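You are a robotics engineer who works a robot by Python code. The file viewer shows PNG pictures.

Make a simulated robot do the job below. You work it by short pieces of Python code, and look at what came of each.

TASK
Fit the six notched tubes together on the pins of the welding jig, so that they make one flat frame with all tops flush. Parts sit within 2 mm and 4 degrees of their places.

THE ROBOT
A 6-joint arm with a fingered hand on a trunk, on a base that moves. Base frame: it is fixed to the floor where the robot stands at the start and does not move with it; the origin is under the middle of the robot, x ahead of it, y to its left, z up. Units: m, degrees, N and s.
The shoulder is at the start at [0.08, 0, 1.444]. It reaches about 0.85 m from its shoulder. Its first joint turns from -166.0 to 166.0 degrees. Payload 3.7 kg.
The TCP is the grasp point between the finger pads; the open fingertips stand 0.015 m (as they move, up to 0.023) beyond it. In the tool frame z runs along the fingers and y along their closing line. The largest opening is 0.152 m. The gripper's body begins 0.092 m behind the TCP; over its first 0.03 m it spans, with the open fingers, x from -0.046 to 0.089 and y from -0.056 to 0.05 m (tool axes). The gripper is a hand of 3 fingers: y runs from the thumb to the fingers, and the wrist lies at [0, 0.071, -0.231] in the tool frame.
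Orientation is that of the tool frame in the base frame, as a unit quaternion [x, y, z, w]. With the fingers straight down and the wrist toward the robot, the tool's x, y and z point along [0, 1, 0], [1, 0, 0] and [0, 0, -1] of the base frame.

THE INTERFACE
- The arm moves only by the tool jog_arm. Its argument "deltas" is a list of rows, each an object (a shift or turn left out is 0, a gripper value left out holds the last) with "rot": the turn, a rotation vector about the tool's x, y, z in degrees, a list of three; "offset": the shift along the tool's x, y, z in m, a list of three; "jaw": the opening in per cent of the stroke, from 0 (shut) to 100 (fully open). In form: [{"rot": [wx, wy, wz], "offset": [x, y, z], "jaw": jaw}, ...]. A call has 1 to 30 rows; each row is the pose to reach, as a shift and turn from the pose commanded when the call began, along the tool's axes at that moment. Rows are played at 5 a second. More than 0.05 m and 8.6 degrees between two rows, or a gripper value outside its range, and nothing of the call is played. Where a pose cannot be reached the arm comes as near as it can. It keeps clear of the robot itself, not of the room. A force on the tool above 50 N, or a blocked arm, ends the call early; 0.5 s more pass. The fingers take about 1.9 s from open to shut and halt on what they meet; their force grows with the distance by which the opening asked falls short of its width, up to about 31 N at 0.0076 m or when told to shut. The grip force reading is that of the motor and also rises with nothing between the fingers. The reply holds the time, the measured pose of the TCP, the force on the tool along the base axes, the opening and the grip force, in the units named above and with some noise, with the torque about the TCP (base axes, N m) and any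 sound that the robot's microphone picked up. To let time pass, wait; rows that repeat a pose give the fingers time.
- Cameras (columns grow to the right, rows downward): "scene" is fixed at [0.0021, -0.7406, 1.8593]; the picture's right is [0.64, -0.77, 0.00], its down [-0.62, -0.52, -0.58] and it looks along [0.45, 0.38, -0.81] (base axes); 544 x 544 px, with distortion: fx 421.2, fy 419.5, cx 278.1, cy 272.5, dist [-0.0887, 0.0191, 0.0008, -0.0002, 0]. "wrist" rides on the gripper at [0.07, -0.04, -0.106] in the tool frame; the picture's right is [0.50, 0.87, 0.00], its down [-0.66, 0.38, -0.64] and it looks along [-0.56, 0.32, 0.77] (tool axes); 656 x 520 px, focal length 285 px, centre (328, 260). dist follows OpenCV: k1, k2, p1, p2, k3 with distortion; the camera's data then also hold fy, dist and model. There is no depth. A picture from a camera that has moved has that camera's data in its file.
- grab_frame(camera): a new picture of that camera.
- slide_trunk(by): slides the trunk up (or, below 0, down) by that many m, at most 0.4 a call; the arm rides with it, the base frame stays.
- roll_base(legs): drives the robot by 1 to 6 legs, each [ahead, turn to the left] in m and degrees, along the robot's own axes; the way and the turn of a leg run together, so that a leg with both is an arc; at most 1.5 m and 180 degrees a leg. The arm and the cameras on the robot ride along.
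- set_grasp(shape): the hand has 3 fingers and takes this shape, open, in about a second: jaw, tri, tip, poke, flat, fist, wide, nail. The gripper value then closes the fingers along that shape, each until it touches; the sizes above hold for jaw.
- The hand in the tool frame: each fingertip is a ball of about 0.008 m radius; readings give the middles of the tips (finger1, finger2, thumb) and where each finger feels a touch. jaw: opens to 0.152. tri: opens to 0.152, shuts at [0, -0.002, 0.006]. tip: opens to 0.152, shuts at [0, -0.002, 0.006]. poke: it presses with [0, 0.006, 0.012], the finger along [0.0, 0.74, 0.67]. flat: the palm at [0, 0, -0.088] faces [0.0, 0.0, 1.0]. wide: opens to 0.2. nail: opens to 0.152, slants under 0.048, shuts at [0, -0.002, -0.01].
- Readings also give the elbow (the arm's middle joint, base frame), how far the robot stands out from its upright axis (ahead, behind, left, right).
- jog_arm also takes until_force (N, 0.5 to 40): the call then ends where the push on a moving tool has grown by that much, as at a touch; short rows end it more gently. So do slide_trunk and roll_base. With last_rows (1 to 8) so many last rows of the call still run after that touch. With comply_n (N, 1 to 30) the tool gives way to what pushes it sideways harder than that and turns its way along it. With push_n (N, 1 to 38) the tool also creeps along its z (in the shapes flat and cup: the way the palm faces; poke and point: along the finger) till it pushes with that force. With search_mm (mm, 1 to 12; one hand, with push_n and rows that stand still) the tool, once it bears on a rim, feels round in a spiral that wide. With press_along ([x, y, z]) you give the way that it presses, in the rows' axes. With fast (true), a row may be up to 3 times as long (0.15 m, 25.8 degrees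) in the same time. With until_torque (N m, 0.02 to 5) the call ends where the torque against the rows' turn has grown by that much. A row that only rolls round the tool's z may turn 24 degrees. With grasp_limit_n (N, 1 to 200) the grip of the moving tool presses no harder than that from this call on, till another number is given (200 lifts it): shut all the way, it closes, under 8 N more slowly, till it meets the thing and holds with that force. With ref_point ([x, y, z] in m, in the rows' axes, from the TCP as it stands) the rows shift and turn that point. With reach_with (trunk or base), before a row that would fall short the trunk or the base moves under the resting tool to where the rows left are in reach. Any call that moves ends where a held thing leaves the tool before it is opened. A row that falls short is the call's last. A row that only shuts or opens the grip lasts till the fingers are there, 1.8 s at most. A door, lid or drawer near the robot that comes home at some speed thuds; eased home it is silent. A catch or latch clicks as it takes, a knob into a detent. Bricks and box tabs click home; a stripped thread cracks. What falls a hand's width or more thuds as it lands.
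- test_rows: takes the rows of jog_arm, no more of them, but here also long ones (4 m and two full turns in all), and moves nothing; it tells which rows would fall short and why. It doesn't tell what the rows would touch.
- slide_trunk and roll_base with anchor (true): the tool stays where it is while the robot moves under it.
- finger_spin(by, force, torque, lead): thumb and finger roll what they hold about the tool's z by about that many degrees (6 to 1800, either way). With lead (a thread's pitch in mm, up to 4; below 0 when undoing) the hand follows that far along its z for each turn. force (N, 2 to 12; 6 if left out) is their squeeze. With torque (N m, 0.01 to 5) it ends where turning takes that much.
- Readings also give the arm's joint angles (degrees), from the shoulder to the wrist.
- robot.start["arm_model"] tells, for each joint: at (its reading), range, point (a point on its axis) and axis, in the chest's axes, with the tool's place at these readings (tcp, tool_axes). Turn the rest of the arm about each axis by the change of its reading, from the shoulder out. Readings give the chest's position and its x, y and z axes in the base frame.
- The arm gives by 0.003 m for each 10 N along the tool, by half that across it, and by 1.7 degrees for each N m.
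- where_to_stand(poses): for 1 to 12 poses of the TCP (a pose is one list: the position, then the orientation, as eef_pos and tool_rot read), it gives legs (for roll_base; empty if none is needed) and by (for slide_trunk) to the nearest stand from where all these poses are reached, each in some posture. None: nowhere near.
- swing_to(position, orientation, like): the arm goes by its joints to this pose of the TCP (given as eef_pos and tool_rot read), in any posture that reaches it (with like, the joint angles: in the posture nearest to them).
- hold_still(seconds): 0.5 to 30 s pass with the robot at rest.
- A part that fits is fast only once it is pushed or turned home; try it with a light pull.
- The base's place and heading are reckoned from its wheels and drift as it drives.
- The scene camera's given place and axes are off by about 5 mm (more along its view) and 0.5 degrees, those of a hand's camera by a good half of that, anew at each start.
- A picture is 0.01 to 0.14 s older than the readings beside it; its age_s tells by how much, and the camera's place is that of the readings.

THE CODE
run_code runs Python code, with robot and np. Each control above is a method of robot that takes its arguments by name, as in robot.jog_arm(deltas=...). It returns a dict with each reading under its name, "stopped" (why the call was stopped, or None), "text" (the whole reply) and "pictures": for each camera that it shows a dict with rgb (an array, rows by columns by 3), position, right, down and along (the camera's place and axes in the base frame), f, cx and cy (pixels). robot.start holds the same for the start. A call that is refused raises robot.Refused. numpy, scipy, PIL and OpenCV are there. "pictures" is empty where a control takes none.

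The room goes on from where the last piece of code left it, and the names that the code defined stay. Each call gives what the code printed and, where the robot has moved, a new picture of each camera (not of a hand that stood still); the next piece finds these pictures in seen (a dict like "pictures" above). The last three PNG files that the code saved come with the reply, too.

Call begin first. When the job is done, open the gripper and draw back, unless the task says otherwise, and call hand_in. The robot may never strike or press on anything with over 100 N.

Request:
begin()

```text
The code runs in /workdir/runs/start0.
time_s: 0.0
eef_pos: [0.1078, -0.4206, 0.9877]
tool_rot: [0.706, 0.708, 0.0, 0.001]
contact_force: [0.5, -0.1, 0.0]
wrist_torque: [-0.02, 0.0, -0.02]
finger_gap: 0.1518
grasp_force: 0.1
shape: jaw
fingertips: [[0.0732, 0.0421, 0.0056], [-0.0726, 0.0422, 0.0061], [0.0004, -0.0839, 0.0065]]
joint angles: [76.8, 24.9, 0.0, 87.6, -43.8, -115.2, -95.4]
elbow: [0.1209, -0.173, 1.1511]
trunk travel left (down, up): [-0.805, 0.035]
robot x, y, heading: [-0.0005, 0.0022, 0.2]
stands out: [0.268, 0.268, 0.304, 0.505]
chest position: [0.0008, -0.0013, 1.444]
chest axes: [[1.0, 0.0, 0.0], [0.0, 1.0, 0.0001], [0.0, -0.0001, 1.0]]
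at 0 s; pictures: scene, wrist
```

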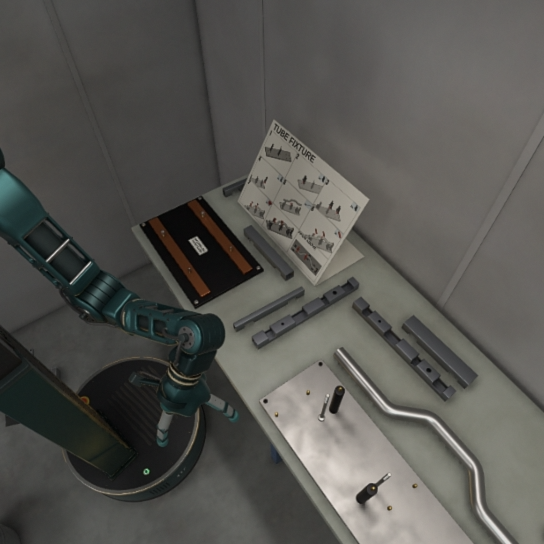

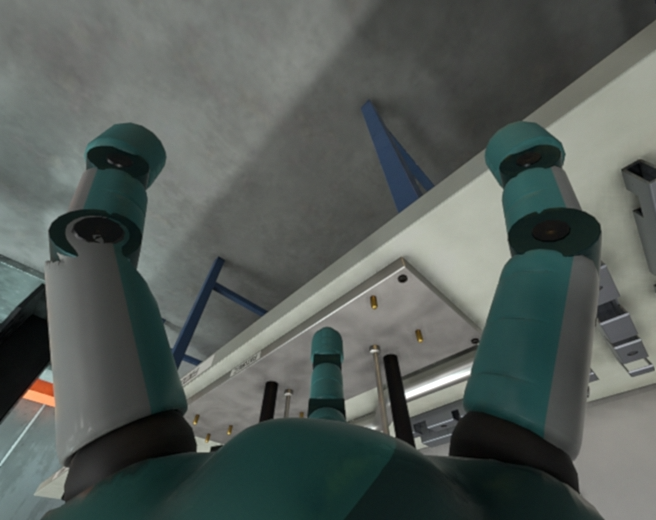

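```python
import numpy as np, cv2, json
from PIL import Image
def show(d):
    for k,v in d.items():
        if k=='pictures':
            for c,p in v.items():
                print(c,{a:(b if a!='rgb' else b.shape) for a,b in p.items()})
        else: print(k,':',v)
show(robot.start)
im=robot.start['pictures']['scene']['rgb']
Image.fromarray(im[100:420,110:500]).resize((1365,1120),Image.LANCZOS).save('a.png')
```

```text
stopped : None
text : time_s: 0.0
eef_pos: [0.1078, -0.4206, 0.9877]
tool_rot: [0.706, 0.708, 0.0, 0.001]
contact_force: [0.5, -0.1, 0.0]
wrist_torque: [-0.02, 0.0, -0.02]
finger_gap: 0.1518
grasp_force: 0.1
shape: jaw
fingertips: [[0.0732, 0.0421, 0.0056], [-0.0726, 0.0422, 0.0061], [0.0004, -0.0839, 0.0065]]
joint angles: [76.8, 24.9, 0.0, 87.6, -43.8, -115.2, -95.4]
elbow: [0.1209, -0.173, 1.1511]
trunk travel left (down, up): [-0.805, 0.035]
robot x, y, heading: [-0.0005, 0.0022, 0.2]
stands out: [0.268, 0.268, 0.304, 0.505]
chest position: [0.0008, -0.0013, 1.444]
chest axes: [[1.0, 0.0, 0.0], [0.0, 1.0, 0.0001], [0.0, -0.0001, 1.0]]
time_s : 0.0
eef_pos : [0.1078, -0.4206, 0.9877]
tool_rot : [0.706, 0.708, 0.0, 0.001]
contact_force : [0.5, -0.1, 0.0]
wrist_torque : [-0.02, 0.0, -0.02]
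finger_gap : 0.1518
grasp_force : 0.1
shape : jaw
fingertips : [[0.0732, 0.0421, 0.0056], [-0.0726, 0.0422, 0.0061], [0.0004, -0.0839, 0.0065]]
joint angles : [76.8, 24.9, 0.0, 87.6, -43.8, -115.2, -95.4]
elbow : [0.1209, -0.173, 1.1511]
trunk travel left (down, up) : [-0.805, 0.035]
robot x, y, heading : [-0.0005, 0.0022, 0.2]
stands out : [0.268, 0.268, 0.304, 0.505]
chest position : [0.0008, -0.0013, 1.444]
chest axes : [[1.0, 0.0, 0.0], [0.0, 1.0, 0.0001], [0.0, -0.0001, 1.0]]
scene {'position': array([ 0.0021, -0.7406,  1.8593]), 'right': array([ 0.6436, -0.7653,  0.    ]), 'down': array([-0.6215, -0.5226, -0.5836]), 'along': array([ 0.4467,  0.3757, -0.812 ]), 'f': 421.2, 'cx': 278.1, 'cy': 272.5, 'fy': 419.5, 'dist': array([-0.0887,  0.0191,  0.0008, -0.0002,  0.    ]), 'model': 'radial', 'age_s': 0.077, 'rgb': (544, 544, 3)}
wrist {'position': array([ 0.0674, -0.3492,  1.0917]), 'right': array([ 0.8651,  0.5017, -0.0013]), 'down': array([ 0.3841, -0.6607,  0.645 ]), 'along': array([ 0.3226, -0.5584, -0.7642]), 'f': 285.1, 'cx': 328.0, 'cy': 260.0, 'age_s': 0.034, 'rgb': (520, 656, 3)}
arm_model : {'at': [76.82, 24.87, 0.0, 87.6, -43.82, -115.16, -95.4], 'range': [[-164.0, 164.0], [-66.0, 124.0], [0.0, 0.0], [2.0, 147.0], [-164.0, 164.0], [-115.0, 55.0], [-172.0, 172.0]], 'point': [[0.08, 0.0002, 0.0983], [0.08, 0.0002, 0.0001], [0.0898, -0.0417, -0.0928], [0.12, -0.1706, -0.2948], [0.1407, -0.259, -0.2952], [0.1782, -0.4191, -0.2271], [0.1332, -0.4193, -0.2807]], 'axis': [[0.0, -0.0001, -1.0], [-0.9737, -0.228, 0.0001], [0.0, 0.0, 0.0], [-0.9737, -0.228, 0.0001], [0.2107, -0.8997, 0.3824], [-0.7628, 0.0933, 0.6399], [-0.6429, -0.0035, -0.7659]], 'slides': [False, False, False, False, False, False, False], 'tcp': [0.1075, -0.4198, -0.4577], 'tool_axes': [[-0.0029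, 1.0, -0.0021], [1.0, 0.0029, -0.0002], [-0.0002, -0.0021, -1.0]]}
at 0 s; pictures: a.png
```

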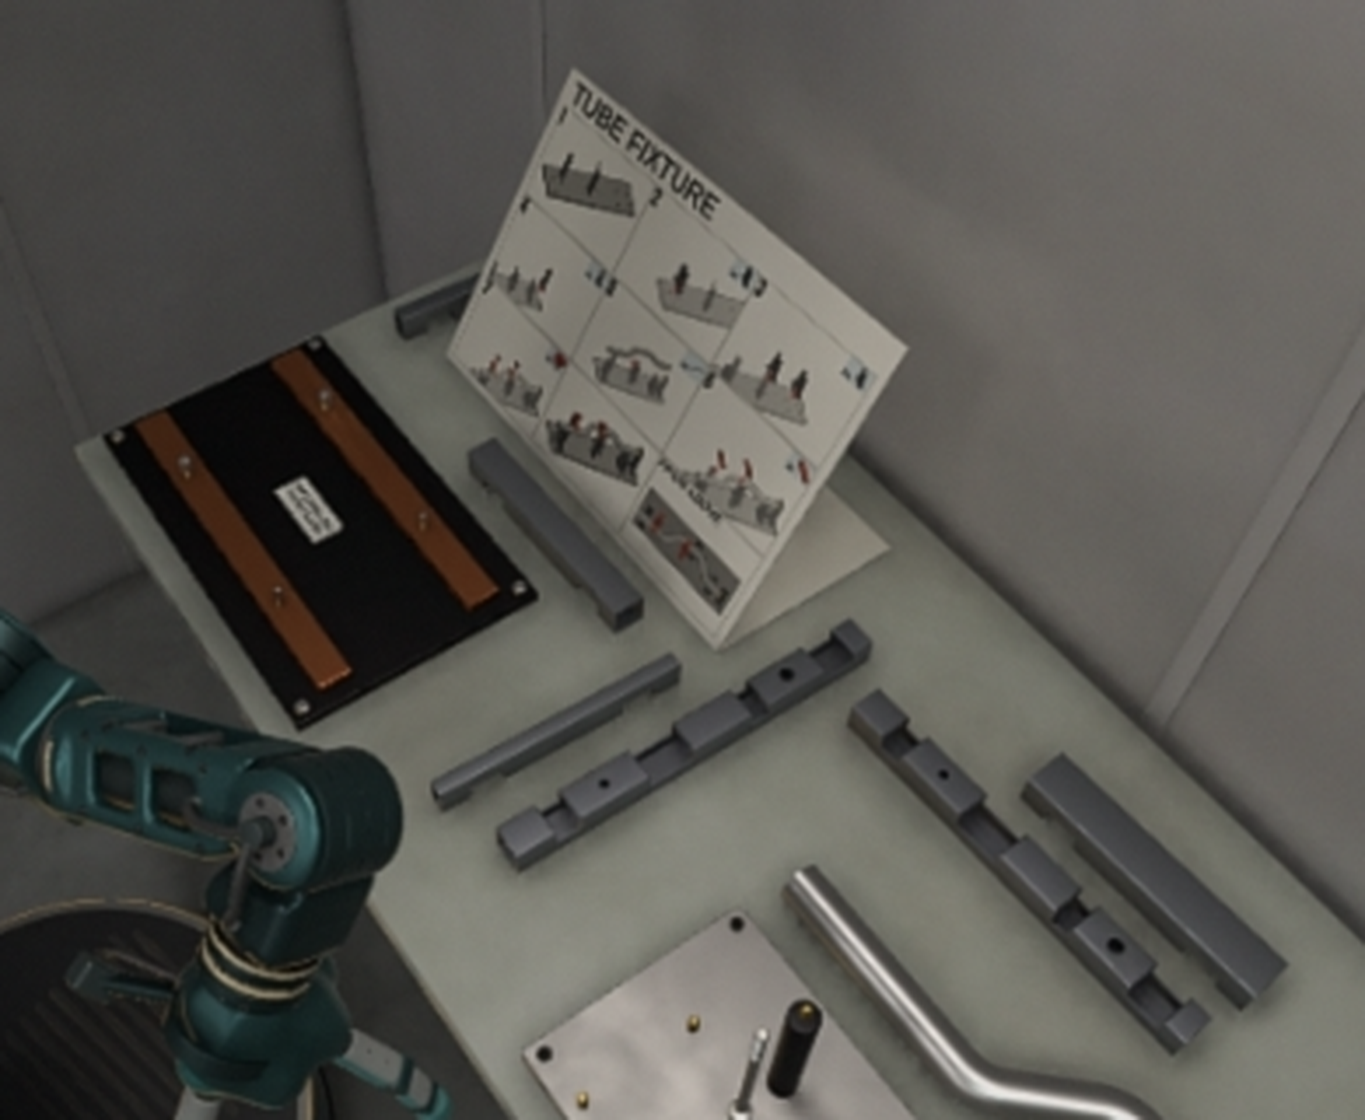

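```python
from scipy.spatial.transform import Rotation as R
def ray(c,u,v):
    if 'dist' in c and c['dist'] is not None:
        K=np.array([[c['f'],0,c['cx']],[0,c.get('fy',c['f']),c['cy']],[0,0,1]])
        x,y=cv2.undistortPoints(np.array([[[u,v]]],float),K,np.array(c['dist'],float))[0,0]
    else:
        x=(u-c['cx'])/c['f'];y=(v-c['cy'])/c['f']
    d=np.array(c['along'])+x*np.array(c['right'])+y*np.array(c['down'])
    return np.array(c['position'],float),d/np.linalg.norm(d)
def onz(c,u,v,z):
    o,d=ray(c,u,v);return o+d*(z-o[2])/d[2]
def proj(c,P):
    P=np.atleast_2d(np.array(P,float))-np.array(c['position'])
    X=np.stack([P@np.array(c['right']),P@np.array(c['down']),P@np.array(c['along'])],1)
    x=X[:,0]/X[:,2];y=X[:,1]/X[:,2]
    if 'dist' in c and c['dist'] is not None:
        k1,k2,p1,p2,k3=c['dist'];r2=x*x+y*y;s=1+k1*r2+k2*r2**2+k3*r2**3
        x,y=x*s+2*p1*x*y+p2*(r2+2*x*x),y*s+p1*(r2+2*y*y)+2*p2*x*y
    return np.stack([c['f']*x+c['cx'],c.get('fy',c['f'])*y+c['cy']],1)
def tri(obs):
    A=np.zeros((3,3));b=np.zeros(3)
    for c,u,v in obs:
        o,d=ray(c,u,v);M=np.eye(3)-np.outer(d,d);A+=M;b+=M@o
    P=np.linalg.solve(A,b)
    return P,[np.round(proj(c,P)[0]-[u,v],1) for c,u,v in obs]
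np.set_printoptions(precision=4,suppress=True,linewidth=160)
S0=robot.start['pictures']['scene'];W0=robot.start['pictures']['wrist']
for a,b in [((265,401),(402,279)),((277,414),(373,302)),((308,392),(419,335)),((320,364),(475,341))]:
    print(tri([(S0,*a),(W0,*b)]))
```

```text
(array([ 0.2417, -0.4989,  0.8653]), [array([ 0.3, -2.2]), array([-4.7, -0.9])])
(array([ 0.235 , -0.5426,  0.8682]), [array([ 0.4, -1.9]), array([-3.7, -0.9])])
(array([ 0.3242, -0.5647,  0.8688]), [array([ 0., -2.]), array([-3.7, -0.8])])
(array([ 0.4029, -0.5411,  0.865 ]), [array([-0.3, -2.2]), array([-4.5, -0.7])])
at 0 s; pictures: none, as the robot has not moved
```

```python
def ortho(c,z,xr,yr,res=0.001,grid=0.05,name=None):
    # image: up = +x, left = +y
    xs=np.arange(xr[1],xr[0],-res);ys=np.arange(yr[1],yr[0],-res)
    X,Y=np.meshgrid(xs,ys,indexing='ij')
    P=np.stack([X.ravel(),Y.ravel(),np.full(X.size,z)],1)
    uv=proj(c,P).astype(np.float32)
    bad=((P-c['position'])@np.array(c['along']))<=0.01
    uv[bad]=-100
    im=cv2.remap(np.ascontiguousarray(c['rgb']),uv[:,0].reshape(X.shape),uv[:,1].reshape(X.shape),cv2.INTER_CUBIC)
    if grid:
        for x in np.arange(np.ceil(xr[0]/grid)*grid,xr[1],grid):
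            r=int(round((xr[1]-x)/res));cv2.line(im,(0,r),(12,r),(255,255,0),1);cv2.putText(im,'%.3f'%x,(14,r+4),0,0.4,(255,255,0),1)
            for y in np.arange(np.ceil(yr[0]/grid)*grid,yr[1],grid):
                cc=int(round((yr[1]-y)/res));cv2.drawMarker(im,(cc,r),(255,255,0),0,5,1)
        for y in np.arange(np.ceil(yr[0]/grid)*grid,yr[1],grid):
            cc=int(round((yr[1]-y)/res));cv2.putText(im,'%.3f'%y,(cc-20,12),0,0.4,(255,255,0),1)
    if name: Image.fromarray(im).save(name)
    return im
ortho(S0,0.87,(0.1,1.0),(-0.8,0.5),0.001,0.1,'a.png');
```

```text
at 0 s; pictures: a.png
```

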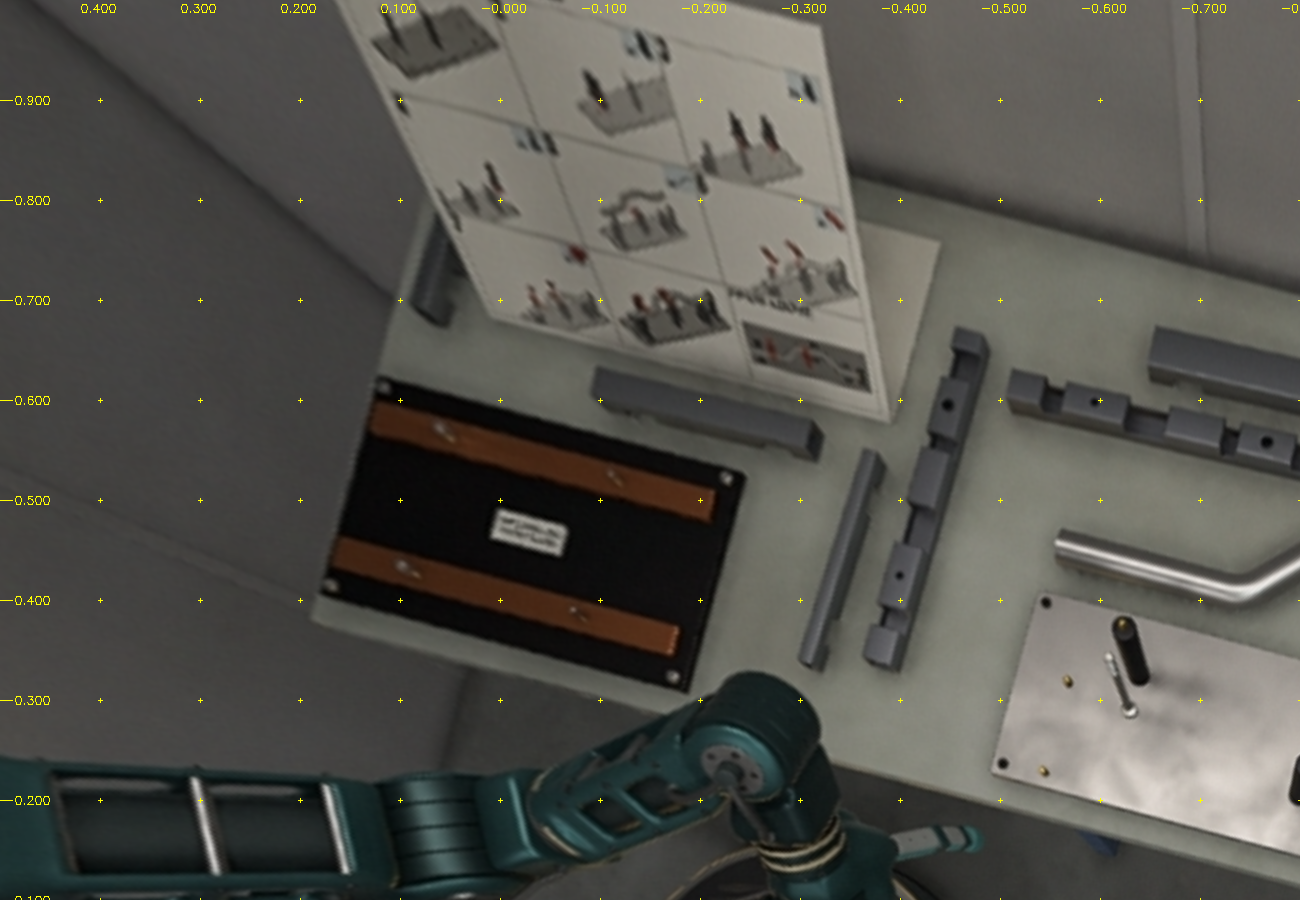

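```python
im=S0['rgb']
g=(255*(im/255.)**0.6).astype(np.uint8)
Image.fromarray(g[140:544,0:340]).resize((1020,1212),Image.LANCZOS).save('a.png')
for uv in [(370,102),(220,259)]:
    print('leg foot',onz(W0,*uv,0))
print(onz(S0,275,462,0))
for z in (0.1,0.2,0.25,0.3):
    print(z,[onz(S0,*uv,z) for uv in [(112,476),(134,456),(100,425),(146,471),(64,440),(205,420),(135,357),(135,493)]])
```

```text
leg foot [ 0.2982 -0.4644  0.    ]
leg foot [ 0.0582 -1.4126  0.    ]
[ 0.2713 -0.4974  0.    ]
0.1 [array([-0.2004, -0.0625,  0.1   ]), array([-0.0933, -0.0691,  0.1   ]), array([-0.1082,  0.1359,  0.1   ]), array([-0.0987, -0.1492,  0.1   ]), array([-0.2471,  0.1993,  0.1   ]), array([ 0.1958, -0.1814,  0.1   ]), array([0.1879, 0.2657, 0.1   ]), array([-0.18  , -0.1786,  0.1   ])]
0.2 [array([-0.1889, -0.101 ,  0.2   ]), array([-0.0879, -0.1073,  0.2   ]), array([-0.102 ,  0.0861,  0.2   ]), array([-0.093 , -0.1828,  0.2   ]), array([-0.233 ,  0.1459,  0.2   ]), array([ 0.1848, -0.2132,  0.2   ]), array([0.1774, 0.2085, 0.2   ]), array([-0.1696, -0.2105,  0.2   ])]
0.25 [array([-0.1831, -0.1203,  0.25  ]), array([-0.0852, -0.1264,  0.25  ]), array([-0.0988,  0.0612,  0.25  ]), array([-0.0901, -0.1996,  0.25  ]), array([-0.2259,  0.1192,  0.25  ]), array([ 0.1793, -0.2291,  0.25  ]), array([0.1721, 0.1799, 0.25  ]), array([-0.1644, -0.2265,  0.25  ])]
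0.3 [array([-0.1774, -0.1396,  0.3   ]), array([-0.0825, -0.1454,  0.3   ]), array([-0.0957,  0.0363,  0.3   ]), array([-0.0873, -0.2164,  0.3   ]), array([-0.2188,  0.0925,  0.3   ]), array([ 0.1738, -0.245 ,  0.3   ]), array([0.1668, 0.1513, 0.3   ]), array([-0.1593, -0.2425,  0.3   ])]
at 0 s; pictures: a.png
```

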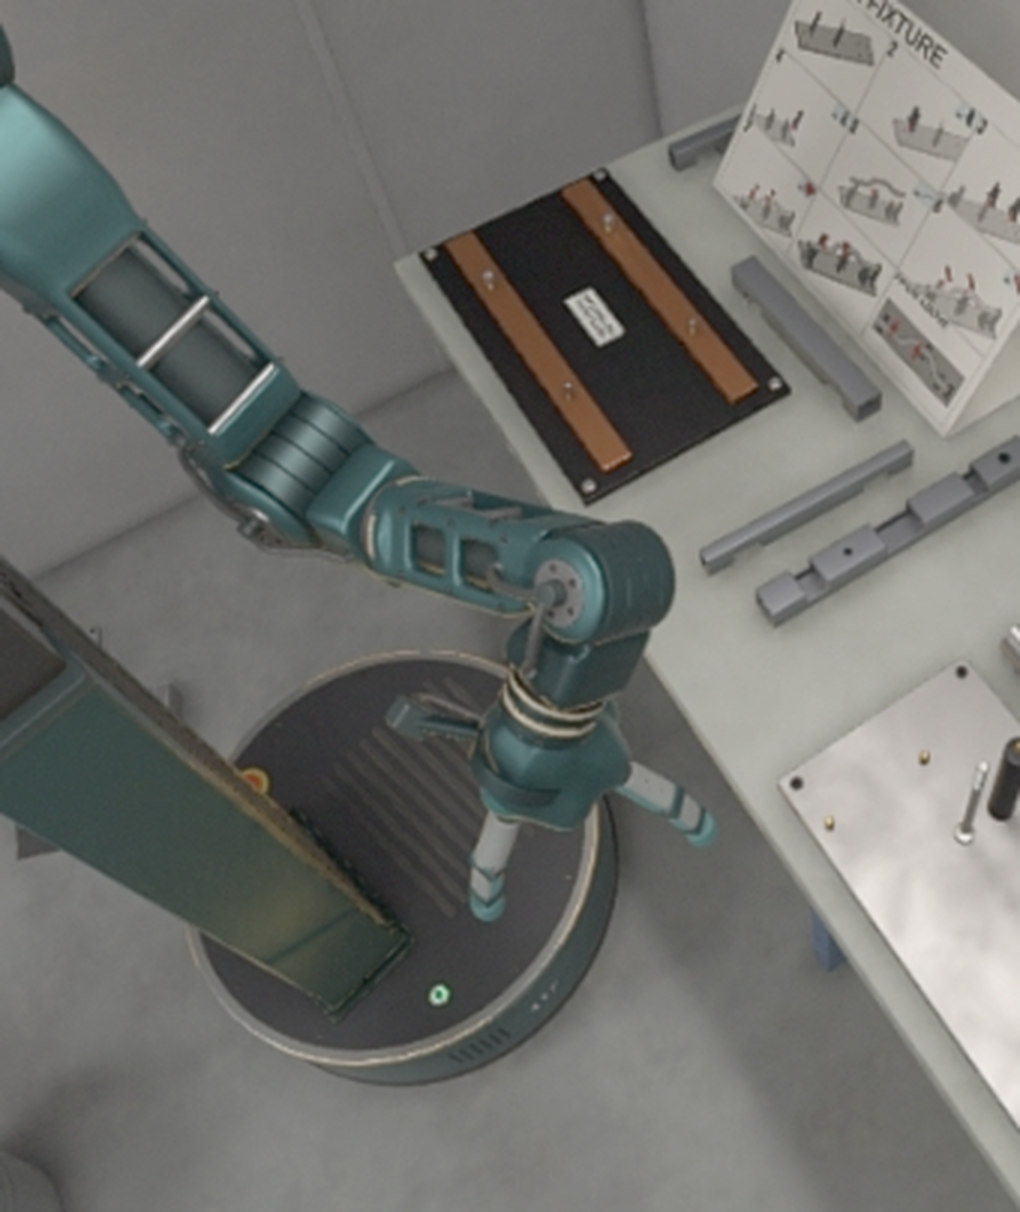

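```python
from scipy.optimize import least_squares
AM=robot.start['arm_model']
q0=np.array(AM['at']);PT=np.array(AM['point']);AX=np.array(AM['axis']);RG=np.array(AM['range'])
TCP0=np.array(AM['tcp']);TA0=np.array(AM['tool_axes']).T
TA0=R.from_matrix(TA0).as_matrix()
def fk(q,pts=False):
    Rm=np.eye(3);t=np.zeros(3);out=[]
    for i in range(7):
        out.append(Rm@PT[i]+t)
        if i==2: continue
        a=AX[i]/np.linalg.norm(AX[i]);r=R.from_rotvec(a*np.radians(q[i]-q0[i])).as_matrix()
        t=t+Rm@(PT[i]-r@PT[i]);Rm=Rm@r
    if pts: return Rm@TCP0+t,Rm@TA0,np.array(out)
    return Rm@TCP0+t,Rm@TA0
IDX=[0,1,3,4,5,6]
def ik1(p,Rt,qi):
    def f(x):
        q=np.zeros(7);q[IDX]=x;pp,RR=fk(q)
        return np.r_[pp-p,0.2*R.from_matrix(RR@Rt.T).as_rotvec()]
    x0=np.clip(np.array(qi)[IDX],RG[IDX,0]+0.01,RG[IDX,1]-0.01)
    s=least_squares(f,x0,bounds=(RG[IDX,0],RG[IDX,1]),max_nfev=60,x_scale=30.)
    q=np.zeros(7);q[IDX]=s.x
    return q,np.linalg.norm(s.fun)
def margin(q): return min(np.min(q[IDX]-RG[IDX,0]),np.min(RG[IDX,1]-q[IDX]))
def iks(p,Rt,n=12):
    rng=np.random.default_rng(0);sol=[]
    az=-np.degrees(np.arctan2(p[1],p[0]-0.08))
    for k in range(n):
        qi=np.array([az,rng.uniform(10,70),0,rng.uniform(30,110),rng.uniform(-150,150),rng.uniform(-100,40),rng.uniform(-160,160)])
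        q,e=ik1(p,Rt,qi)
        if e<1e-3 and not any(np.abs(q-s).max()<2 for s in sol): sol.append(q)
    return sol
def Rdown(yaw):
    # fingers down; yaw = heading (deg) of the tool's y axis
    a=np.radians(yaw);y=np.array([np.cos(a),np.sin(a),0]);z=np.array([0,0,-1.]);return np.stack([np.cross(y,z),y,z],1)
print(fk(q0))
for p in [(0.45,-0.05,0.87),(0.55,-0.05,0.87)]:
  for ch in (1.444,1.3):
    for yaw in (165,75,-15,-105):
        s=iks(np.array(p)-[0,0,ch],Rdown(yaw),8)
        print(p,ch,yaw,[(np.round(q).astype(int).tolist(),round(margin(q))) for q in s])
```

```text
(array([ 0.1075, -0.4198, -0.4577]), array([[-0.0029,  1.    , -0.0002],
       [ 1.    ,  0.0029, -0.0021],
       [-0.0021, -0.0002, -1.    ]]))
(0.45, -0.05, 0.87) 1.444 165 [([6, 1, 0, 96, -7, -58, -169], 3)]
(0.45, -0.05, 0.87) 1.444 75 [([-3, 16, 0, 77, -39, -103, -78], 12)]
(0.45, -0.05, 0.87) 1.444 -15 []
(0.45, -0.05, 0.87) 1.444 -105 [([19, 12, 0, 81, 40, -95, 90], 20)]
(0.45, -0.05, 0.87) 1.3 165 []
(0.45, -0.05, 0.87) 1.3 75 []
(0.45, -0.05, 0.87) 1.3 -15 []
(0.45, -0.05, 0.87) 1.3 -105 []
(0.55, -0.05, 0.87) 1.444 165 [([5, 18, 0, 73, -9, -52, -167], 5)]
(0.55, -0.05, 0.87) 1.444 75 [([-2, 40, 0, 34, -38, -89, -67], 26)]
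(0.55, -0.05, 0.87) 1.444 -15 []
(0.55, -0.05, 0.87) 1.444 -105 [([15, 33, 0, 48, 40, -83, 84], 32)]
(0.55, -0.05, 0.87) 1.3 165 [([5, 22, 0, 99, -7, -81, -171], 1)]
(0.55, -0.05, 0.87) 1.3 75 []
(0.55, -0.05, 0.87) 1.3 -15 []
(0.55, -0.05, 0.87) 1.3 -105 [([15, 32, 0, 81, 42, -107, 105], 8)]
at 0 s; pictures: none, as the robot has not moved
```

```python
import time
def seed(p,Rt):
    az=np.degrees(np.arctan2(p[1],p[0]-0.08))
    yaw=np.degrees(np.arctan2(Rt[1,1],Rt[0,1]));rel=(yaw-az)%360
    if rel<180: return np.array([-az,25,0,70,-35,-80,-rel*0.95])
    return np.array([-az,25,0,70,35,-80,(360-rel)*0.95])
def ik(p,Rt): return ik1(p,Rt,seed(p,Rt))
t=time.time()
for dz in (-0.60,-0.52,-0.44,-0.36):
    print('dz',dz)
    yaws=list(range(45,316,15))
    print('     '+' '.join('%4d'%y for y in yaws))
    for r in (0.25,0.3,0.35,0.4,0.45,0.5,0.55,0.6,0.65):
        row=[]
        for yaw in yaws:
            q,e=ik(np.array([0.08+r,0,dz]),Rdown(yaw))
            row.append('%4d'%margin(q) if e<1e-3 else '   .')
        print('%.2f '%r+' '.join(row))
print(time.time()-t)
```

```text
dz -0.6
       45   60   75   90  105  120  135  150  165  180  195  210  225  240  255  270  285  300  315
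0.25    .    .    5   13   22   32   40   39   18    .   18   39   40   32   22   13    5    .    .
0.30    .    0    7   15   24   34   44   37   16    .   16   37   44   34   24   15    7    0    .
0.35    .    4   10   18   27   36   45   35   15    .   15   35   45   36   27   18   10    4    .
0.40    7   10   16   22   30   39   48   35   15    .   15   35   48   39   30   22   16   10    7
0.45    .    .   26   30   36   44   52   36   15    .   15   36   52   44   36   30   26    .    .
0.50    .    .    .    .    .   32   43   40   17    .   17   40   43   32    .    .    .    .    .
0.55    .    .    .    .    .    .    .    .   11    .   11    .    .    .    .    .    .    .    .
0.60    .    .    .    .    .    .    .    .    .    .    .    .    .    .    .    .    .    .    .
0.65    .    .    .    .    .    .    .    .    .    .    .    .    .    .    .    .    .    .    .
dz -0.52
       45   60   75   90  105  120  135  150  165  180  195  210  225  240  255  270  285  300  315
0.25    .    .    .    0    9   19   23   21   13    .   13   21   23   19    9    0    .    .    .
0.30    .    .    .    2   11   20   29   28   11    .   11   29   29   20   11    2    .    .    .
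0.35    .    .    .    5   13   22   31   27   10    .   10   27   31   22   13    5    .    .    .
0.40    .    .    1    9   17   25   33   27   10    .   10   27   33   25   17    9    1    .    .
0.45    .    1    7   14   21   29   37   28   10    .   10   28   37   29   21   14    7    1    .
0.50    .    .   18   22   28   35   42   29   11    .   11   29   42   35   28   22   18    .    .
0.55    .    .    .    .    .   35   46   33   13    .   13   33   46   35    .    .    .    .    .
0.60    .    .    .    .    .    .    .    .   19    .   19    .    .    .    .    .    .    .    .
0.65    .    .    .    .    .    .    .    .    .    .    .    .    .    .    .    .    .    .    .
dz -0.44
       45   60   75   90  105  120  135  150  165  180  195  210  225  240  255  270  285  300  315
0.25    .    .    .    .    .    4    9    7    6    .    6    7    9    4    .    .    .    .    .
0.30    .    .    .    .    .    6   14   15    7    .    7   15   14    6    .    .    .    .    .
0.35    .    .    .    .    1    9   16   20    6    .    6   20   16    9    1    .    .    .    .
0.40    .    .    .    .    5   12   19   21    6    .    6   21   19   12    5    .    .    .    .
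0.45    .    .    .    2    9   17   23   21    7    .    7   22   23   16    9    2    .    .    .
0.50    .    .    2    8   15   22   28   23    8    .    8   23   28   22   15    8    2    .    .
0.55    .    .    .   19   24   30   36   25    9    .    9   25   36   30   24   19    .    .    .
0.60    .    .    .    .    .   20   38   30   11    .   11   30   38   20    .    .    .    .    .
0.65    .    .    .    .    .    .    .    .    .    .    .    .    .    .    .    .    .    .    .
dz -0.36
       45   60   75   90  105  120  135  150  165  180  195  210  225  240  255  270  285  300  315
0.25    .    .    .    .    .    .    .    .    .    .    .    .    .    .    .    .    .    .    .
0.30    .    .    .    .    .    .    .    1    2    .    2    1    .    .    .    .    .    .    .
0.35    .    .    .    .    .    .    1    5    2    .    2    5    1    .    .    .    .    .    .
0.40    .    .    .    .    .    0    5    9    3    .    3    9    5    0    .    .    .    .    .
0.45    .    .    .    .    .    5   10   14    4    .    4   14   10    5    .    .    .    .    .
0.50    .    .    .    .    5   11   16   18    5    .    5   18   16   11    5    .    .    .    .
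0.55    .    0    1    6   12   18   23   20    6    .    6   20   23   18   12    6    1    0    .
0.60    .    .    .    .   26   29   33   23    8    .    8   23   33   29   26    .    .    .    .
0.65    .    .    .    .    .    .    .   23   11    .   11   23    .    .    .    .    .    .    .
16.351492643356323
at 0 s; pictures: none, as the robot has not moved
```

```python
ST=dict(robot.start)
def upd(r):
    global ST
    if 'eef_pos' in r: ST=r
    return r
def cur(): return np.array(ST['eef_pos'],float),R.from_quat(ST['tool_rot']).as_matrix()
def yawof(Rm): return np.degrees(np.arctan2(Rm[1,1],Rm[0,1]))
def brief(r=None):
    r=r or ST
    p=np.array(r['eef_pos']);Rm=R.from_quat(r['tool_rot']).as_matrix()
    print('t',r['time_s'],'p',p,'yaw %.2f'%yawof(Rm),'z',np.round(Rm[:,2],3),'F',r['contact_force'],'T',r['wrist_torque'],'gap',r['finger_gap'],'gf',r['grasp_force'],'q',r['joint angles'],'STOP' ,r['stopped'])
def mkrows(way,step=0.03,astep=6.0,jaw=None,start=None):
    p0,R0=start if start is not None else cur();rows=[];pa,Ra=p0,R0
    for pb,Rb in way:
        pb=np.array(pb,float);rv=R.from_matrix(Ra.T@Rb).as_rotvec()
        n=max(1,int(np.ceil(max(np.linalg.norm(pb-pa)/step,np.degrees(np.linalg.norm(rv))/astep))))
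        for k in range(1,n+1):
            p=pa+(pb-pa)*k/n;Rm=Ra@R.from_rotvec(rv*k/n).as_matrix()
            row={'offset':[float(x) for x in R0.T@(p-p0)],'rot':[float(x) for x in np.degrees(R.from_matrix(R0.T@Rm).as_rotvec())]}
            if jaw is not None: row['jaw']=jaw
            rows.append(row)
        pa,Ra=pb,Rb
    return rows
def test(way,**k):
    r=robot.test_rows(deltas=mkrows(way,**k));return r['text']
p,Rm=cur()
way=[((0.12,-0.42,1.02),Rdown(25)),((0.27,-0.36,1.05),Rdown(65)),((0.40,-0.15,1.05),Rdown(110))]
print(len(mkrows(way)))
r=robot.test_rows(deltas=mkrows(way));show(r)
```

```text
21
stopped : None
text : every row is in reach
fingertips at the last pose, as now bent (base frame): [[0.317, -0.135, 1.042], [0.454, -0.085, 1.042], [0.428, -0.228, 1.042]]
every row is in reach : 
fingertips at the last pose, as now bent (base frame) : [[0.317, -0.135, 1.042], [0.454, -0.085, 1.042], [0.428, -0.228, 1.042]]
at 0 s; pictures: scene, wrist
```

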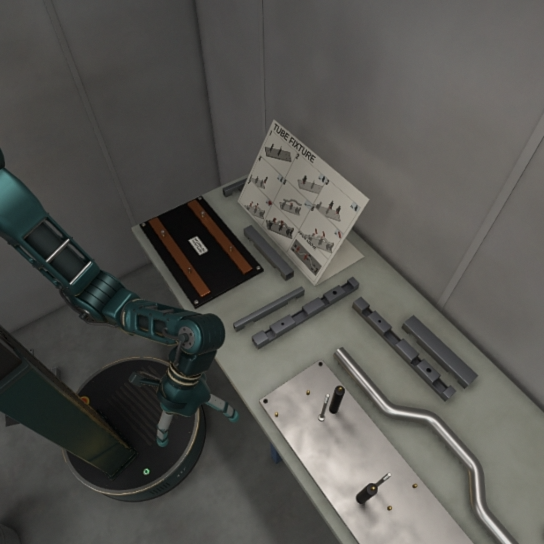

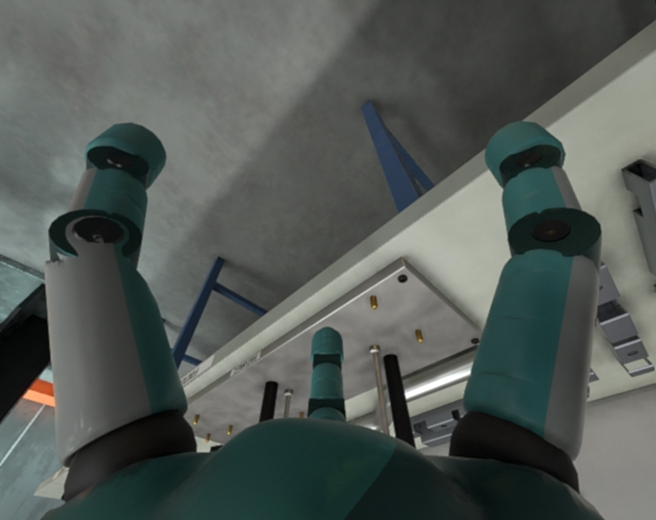

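```python
def go(way,step=0.03,astep=6.0,jaw=None,hold=0,quiet=False,**kw):
    way=list(way)
    rows=mkrows(way,step,astep,jaw)
    while len(rows)+hold>30:
        # play the first part, then re-plan the remaining poses
        p0,R0=cur()
        poses=[(p0+R0@np.array(r['offset']),R0@R.from_rotvec(np.radians(r['rot'])).as_matrix()) for r in rows]
        n=min(28,len(rows)-1)
        r=upd(robot.jog_arm(deltas=rows[:n],**kw))
        if r['stopped']: brief();return r
        rows=mkrows(poses[n:],step*1.3,min(8.4,astep*1.3),jaw)
    rows+= [rows[-1]]*hold
    r=upd(robot.jog_arm(deltas=rows,**kw))
    if not quiet or r['stopped']: brief()
    return r
VIEWS={}
def snap(name,cam='wrist'):
    r=robot.grab_frame(camera=cam);c=dict(r['pictures'][cam])
    c['st']={k:v for k,v in (r if 'eef_pos' in r else ST).items() if k!='pictures'}
    VIEWS[name]=c;return c
r=go(way,hold=2)
print(r['text'])
rr=robot.grab_frame(camera='wrist');show(rr)
c=snap('v1')
```

```text
t 5.0 p [ 0.4005 -0.1512  1.0471] yaw 109.92 z [-0.002 -0.002 -1.   ] F [-0.9, 0.5, 0.2] T [-0.01, -0.01, 0.01] gap 0.1518 gf 0.0 q [15.8, 10.8, 0.0, 124.4, -32.9, -106.1, -143.5] STOP None
time_s: 5.0
eef_pos: [0.4005, -0.1512, 1.0471]
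tool_rot: [-0.173, 0.985, -0.001, -0.001]
contact_force: [-0.9, 0.5, 0.2]
mean force: [0.41, 0.4, 0.1]
wrist_torque: [-0.01, -0.01, 0.01]
finger_gap: 0.1518
grasp_force: 0.0
shape: jaw
fingertips: [[0.0732, 0.0421, 0.0056], [-0.0726, 0.0422, 0.0061], [0.0004, -0.0839, 0.0065]]
joint angles: [15.8, 10.8, 0.0, 124.4, -32.9, -106.1, -143.5]
elbow: [0.1754, -0.0283, 1.1156]
joints allow a turn about the tool's z of: [20.0, -30.0]
trunk travel left (down, up): [-0.805, 0.035]
robot x, y, heading: [-0.0005, 0.0022, 0.2]
stands out: [0.467, 0.268, 0.304, 0.304]
chest position: [0.0007, -0.0016, 1.444]
chest axes: [[1.0, 0.0, 0.0001], [0.0, 1.0, 0.0004], [-0.0001, -0.0004, 1.0]]
stopped : None
text : taken
taken : 
wrist {'position': array([ 0.3481, -0.2107,  1.153 ]), 'right': array([-0.7656,  0.6434, -0.0013]), 'down': array([0.4913, 0.5859, 0.6445]), 'along': array([ 0.4154,  0.4928, -0.7647]), 'f': 285.1, 'cx': 328.0, 'cy': 260.0, 'age_s': 0.045, 'rgb': (520, 656, 3)}
at 5 s; pictures: scene, wrist
```

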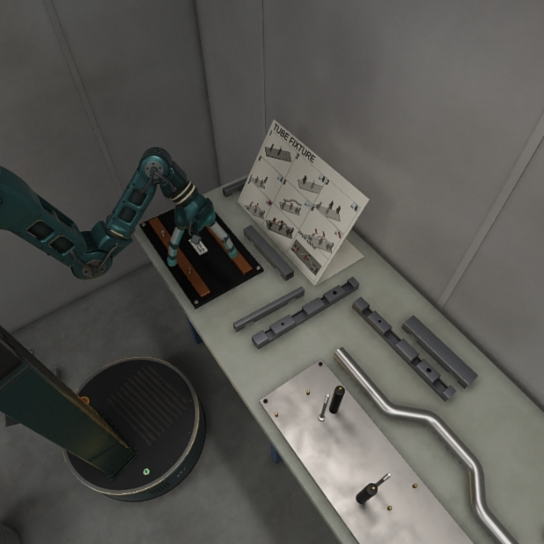

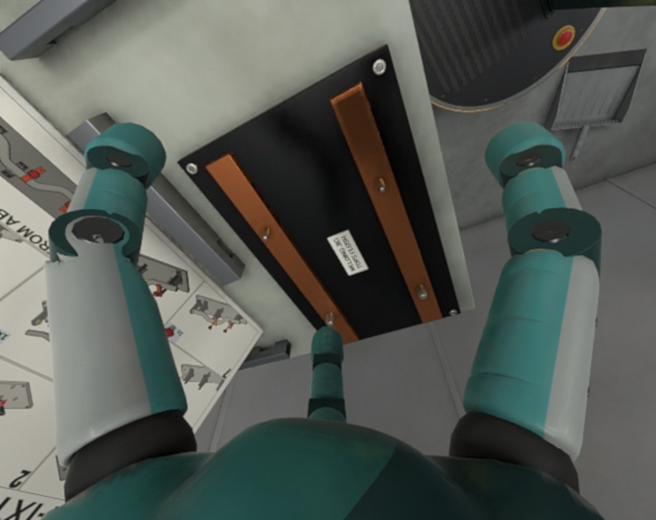

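```python
S1=seen['scene'];c=VIEWS['v1']
print('leg',onz(S1,198,343,0),onz(S1,275,462,0))
print('dustpan',[onz(c,*uv,0.0) for uv in [(570,57),(647,49),(625,122),(548,130),(575,160)]])
CAMP=np.array([0.07,-0.04,-0.106])
p,Rm=cur()
CAMP=Rm.T@(c['position']-p);CAMR=Rm.T@np.stack([c['right'],c['down'],c['along']],1);CAMR=R.from_matrix(CAMR).as_matrix()
print(CAMP,CAMR)
def campose(cpos,yaw,tilt):
    # tool pose which puts the camera at cpos; tilt (deg) turns the camera toward straight down (40 = vertical)
    Rm=Rdown(yaw)@R.from_rotvec(CAMR[:,0]*np.radians(tilt)).as_matrix()
    return np.array(cpos)-Rm@CAMP,Rm
def chest():
    return np.array(ST['chest position']),np.array(ST['chest axes']).T
def ikw(p,Rt,qi=None,ch=None):
    cp,cR=ch or chest();pl=cR.T@(np.array(p)-cp);Rl=cR.T@Rt
    return ik1(pl,Rl,seed(pl,Rl) if qi is None else qi)
print((campose((0,0,0),110,40)[1]@CAMR))
for cp in [(0.47,-0.03,1.08),(0.47,-0.11,1.04),(0.50,0.06,1.04)]:
  for yaw in (90,120,150,170):
    for tilt in (15,30):
        pp,RR=campose(cp,yaw,tilt);q,e=ikw(pp,RR);print(cp,yaw,tilt,pp,np.round(q),round(margin(q)),'OK' if e<1e-3 else 'no')
```

```text
leg [0.4486 0.145  0.    ] [ 0.2713 -0.4974  0.    ]
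dustpan [array([-0.202 ,  0.3747,  0.    ]), array([-0.3984,  0.5119,  0.    ]), array([-0.315 ,  0.7299,  0.    ]), array([-0.0865,  0.5751,  0.    ]), array([-0.1404,  0.7712,  0.    ])]
[ 0.0698 -0.0383 -0.1057] [[ 0.5005 -0.66   -0.5602]
 [ 0.8657  0.3824  0.323 ]
 [ 0.001  -0.6466  0.7628]]
[[-0.7664  0.6423  0.004 ]
 [ 0.6423  0.7664  0.0032]
 [-0.001   0.005  -1.    ]]
(0.47, -0.03, 1.08) 90 15 [ 0.5138 -0.0068  0.9573] [ -11.   36.    0.   58.  -47. -110.  -94.] 5 OK
(0.47, -0.03, 1.08) 90 30 [ 0.4848 -0.0235  0.9487] [ -12.   44.    0.   32.  -51. -109.  -91.] 6 OK
(0.47, -0.03, 1.08) 120 15 [0.4963 0.012  0.9573] [ -17.   23.    0.   81.  -50.  -98. -118.] 17 OK
(0.47, -0.03, 1.08) 120 30 [ 0.4796 -0.017   0.9487] [ -19.   26.    0.   68.  -60.  -99. -118.] 16 OK
(0.47, -0.03, 1.08) 150 15 [0.4718 0.0195 0.9573] [ -19.   10.    0.  101.  -42.  -84. -141.] 31 OK
(0.47, -0.03, 1.08) 150 30 [ 0.4718 -0.0139  0.9487] [ -22.   10.    0.   92.  -56.  -81. -139.] 33 OK
(0.47, -0.03, 1.08) 170 15 [0.4548 0.0171 0.9573] [ -17.    1.    0.  111.  -30.  -73. -160.] 12 OK
(0.47, -0.03, 1.08) 170 30 [ 0.4662 -0.0143  0.9487] [ -20.   -0.    0.  104.  -47.  -65. -155.] 17 OK
(0.47, -0.11, 1.04) 90 15 [ 0.5138 -0.0868  0.9173] [ -2.  35.   0.  50. -48. -98. -95.] 17 OK
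(0.47, -0.11, 1.04) 90 30 [ 0.4848 -0.1035  0.9087] [ -3.  49.   0.  13. -53. -93. -85.] 11 no
(0.47, -0.11, 1.04) 120 15 [ 0.4963 -0.068   0.9173] [  -6.   20.    0.   77.  -48.  -86. -120.] 29 OK
(0.47, -0.11, 1.04) 120 30 [ 0.4796 -0.097   0.9087] [  -8.   23.    0.   63.  -60.  -87. -118.] 28 OK
(0.47, -0.11, 1.04) 150 15 [ 0.4718 -0.0605  0.9173] [  -6.    6.    0.   97.  -37.  -70. -146.] 26 OK
(0.47, -0.11, 1.04) 150 30 [ 0.4718 -0.0939  0.9087] [  -9.    6.    0.   88.  -54.  -66. -140.] 32 OK
(0.47, -0.11, 1.04) 170 15 [ 0.4548 -0.0629  0.9173] [  7.  -3.   0. 108.  -4. -57. 172.] 0 no
(0.47, -0.11, 1.04) 170 30 [ 0.4662 -0.0943  0.9087] [  6.  -5.   0. 104. -15. -45. 172.] 0 no
(0.5, 0.06, 1.04) 90 15 [0.5438 0.0832 0.9173] [-20.  54.   0.  13. -40. -94. -68.] 11 no
(0.5, 0.06, 1.04) 90 30 [0.5148 0.0665 0.9087] [ -20.   52.    0.   13.  -43. -100.  -74.] 11 no
(0.5, 0.06, 1.04) 120 15 [0.5263 0.102  0.9173] [-26.  37.   0.  48. -48. -93. -97.] 22 OK
(0.5, 0.06, 1.04) 120 30 [0.5096 0.073  0.9087] [-27.  49.   0.  13. -56. -89. -88.] 11 no
(0.5, 0.06, 1.04) 150 15 [0.5018 0.1095 0.9173] [ -30.   20.    0.   77.  -47.  -81. -124.] 34 OK
(0.5, 0.06, 1.04) 150 30 [0.5018 0.0761 0.9087] [ -32.   23.    0.   63.  -60.  -81. -121.] 34 OK
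(0.5, 0.06, 1.04) 170 15 [0.4848 0.1071 0.9173] [ -29.   10.    0.   91.  -39.  -71. -143.] 29 OK
(0.5, 0.06, 1.04) 170 30 [0.4962 0.0757 0.9087] [ -32.   11.    0.   81.  -56.  -67. -137.] 35 OK
at 5 s; pictures: none, as the robot has not moved
```

```python
for i in range(6):
    r=upd(robot.hold_still(seconds=0.5));c=robot.grab_frame(camera='wrist')['pictures']['wrist']
    p,Rm=cur();cp,cR=chest();pf,Rf=fk(np.array(r['joint angles']))
    print(r['eef_pos'],r['tool_rot'],c['position'],c['along'],Rm.T@(c['position']-p),cR@pf+cp,r['joint angles'],r['chest position'])
```

```text
[0.4006, -0.1511, 1.0471] [-0.173, 0.985, -0.001, -0.001] [ 0.3483 -0.2106  1.153 ] [ 0.4152  0.4925 -0.7649] [ 0.0697 -0.0383 -0.1057] [ 0.4012 -0.1515  1.0459] [15.8, 10.8, 0.0, 124.4, -32.9, -106.1, -143.5] [0.0008, -0.0013, 1.444]
[0.4007, -0.151, 1.0471] [-0.173, 0.985, -0.001, -0.001] [ 0.3483 -0.2104  1.153 ] [ 0.4153  0.4924 -0.765 ] [ 0.0697 -0.0382 -0.1057] [ 0.4013 -0.1514  1.0459] [15.8, 10.8, 0.0, 124.4, -32.9, -106.1, -143.5] [0.0009, -0.0011, 1.444]
[0.4006, -0.151, 1.0471] [-0.173, 0.985, -0.001, -0.001] [ 0.3483 -0.2104  1.153 ] [ 0.4152  0.4924 -0.765 ] [ 0.0697 -0.0382 -0.1057] [ 0.4012 -0.1514  1.0459] [15.8, 10.8, 0.0, 124.4, -32.9, -106.1, -143.5] [0.0008, -0.0011, 1.444]
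[0.4006, -0.151, 1.0471] [-0.173, 0.985, -0.001, -0.001] [ 0.3482 -0.2104  1.153 ] [ 0.4152  0.4924 -0.765 ] [ 0.0697 -0.0382 -0.1057] [ 0.4012 -0.1514  1.0459] [15.8, 10.8, 0.0, 124.4, -32.9, -106.1, -143.5] [0.0008, -0.0011, 1.444]
[0.4006, -0.151, 1.0471] [-0.173, 0.985, -0.001, -0.001] [ 0.3483 -0.2104  1.153 ] [ 0.4153  0.4924 -0.7649] [ 0.0697 -0.0382 -0.1057] [ 0.4012 -0.1515  1.0459] [15.8, 10.8, 0.0, 124.4, -32.9, -106.1, -143.5] [0.0008, -0.0012, 1.444]
[0.4006, -0.151, 1.0471] [-0.173, 0.985, -0.001, -0.001] [ 0.3482 -0.2104  1.153 ] [ 0.4152  0.4924 -0.7649] [ 0.0697 -0.0382 -0.1057] [ 0.4012 -0.1515  1.0459] [15.8, 10.8, 0.0, 124.4, -32.9, -106.1, -143.5] [0.0008, -0.0012, 1.444]
at 8 s; pictures: scene, wrist
```

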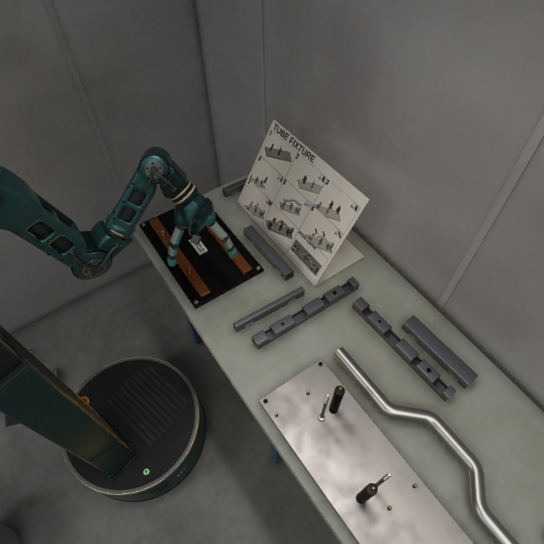

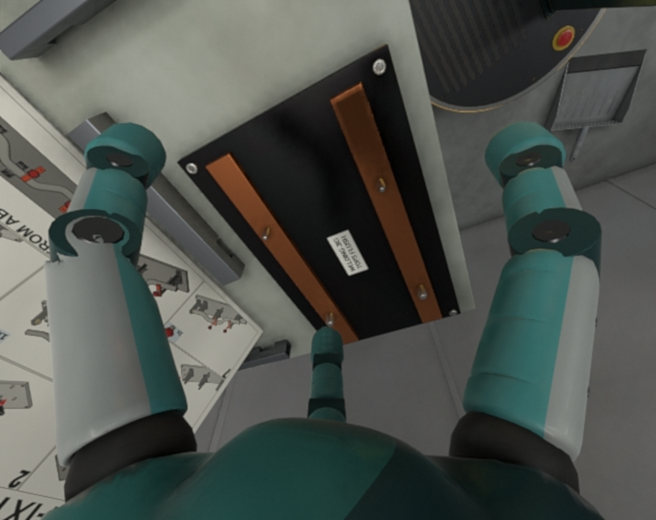

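```python
CAMP=np.array([0.07,-0.04,-0.106])
def tipsw(p,Rm,tips=None):
    t=np.array(ST['fingertips'] if tips is None else tips);return p+t@Rm.T
def safe_cam(cxy,yaw,tilt,zmin=0.93,zc=None):
    pp,RR=campose((cxy[0],cxy[1],1.0),yaw,tilt)
    dz=zmin-(tipsw(pp,RR)[:,2].min()-0.008)
    if zc is not None: dz=max(dz,zc-1.0)
    return pp+[0,0,dz],RR
def montage(names,fn='a.png',cols=2):
    ims=[]
    for n in names:
        im=VIEWS[n]['rgb'].copy();cv2.putText(im,n,(5,510),0,0.8,(255,255,0),2);ims.append(im)
    while len(ims)%cols: ims.append(np.zeros_like(ims[0]))
    Image.fromarray(np.vstack([np.hstack(ims[i:i+cols]) for i in range(0,len(ims),cols)])).save(fn)
plan=[('j1',(0.44,-0.10),110,15),('j2',(0.47,-0.05),150,28),('j3',(0.47,0.04),165,25),('j4',(0.46,0.05),115,20)]
for n,cxy,yaw,tilt in plan:
    pp,RR=safe_cam(cxy,yaw,tilt);q,e=ikw(pp,RR);print(n,pp,np.round(q),round(margin(q)),e<1e-3,tipsw(pp,RR).round(3).tolist())
    if e<1e-3 and margin(q)>3:
        r=go([(pp,RR)],hold=3);snap(n)
        if r['stopped']: break
montage([n for n,*_ in plan if n in VIEWS])
```

```text
j1 [ 0.4727 -0.0616  0.9656] [  -7.   20.    0.   88.  -50. -101. -121.] 14 True [[0.39, -0.047, 0.971], [0.524, -0.001, 0.938], [0.501, -0.141, 0.97]]
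t 9.7 p [ 0.4718 -0.0592  0.9664] yaw 110.75 z [-0.168 -0.201 -0.965] F [-0.1, 0.9, -0.1] T [-0.01, -0.02, 0.01] gap 0.1518 gf 0.0 q [-7.5, 20.0, 0.0, 87.1, -50.4, -101.2, -120.4] STOP None
j2 [ 0.4704 -0.0286  0.9828] [ -19.    9.    0.  101.  -53.  -83. -147.] 25 True [[0.397, -0.069, 0.998], [0.47, 0.043, 0.938], [0.543, -0.069, 0.997]]
t 12.2 p [ 0.4711 -0.0288  0.984 ] yaw 153.05 z [ 0.004 -0.465 -0.886] F [0.6, -0.9, -0.6] T [-0.03, 0.03, -0.03] gap 0.1518 gf 0.0 q [-18.4, 9.0, 0.0, 101.4, -52.0, -82.8, -147.6] STOP None
j3 [0.4631 0.0674 0.979 ] [ -31.    8.    0.  103.  -49.  -82. -148.] 24 True [[0.403, 0.009, 0.992], [0.444, 0.138, 0.938], [0.544, 0.046, 0.991]]
t 13.7 p [0.4617 0.0656 0.9791] yaw 167.26 z [ 0.105 -0.407 -0.907] F [0.4, 0.4, 0.4] T [-0.03, 0.01, -0.01] gap 0.1518 gf 0.0 q [-31.3, 7.9, 0.0, 103.4, -48.8, -82.4, -148.5] STOP None
j4 [0.483  0.0821 0.9725] [ -27.   31.    0.   69.  -53. -109. -109.] 6 True [[0.399, 0.09, 0.982], [0.527, 0.145, 0.938], [0.518, 0.006, 0.981]]
t 16.2 p [0.4824 0.0848 0.9729] yaw 116.69 z [-0.19  -0.287 -0.939] F [-1.0, 1.1, 0.1] T [0.01, 0.0, -0.05] gap 0.1518 gf 0.1 q [-27.0, 30.5, 0.0, 68.7, -53.6, -109.1, -108.8] STOP None
at 16 s; pictures: scene, wrist, a.png
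```

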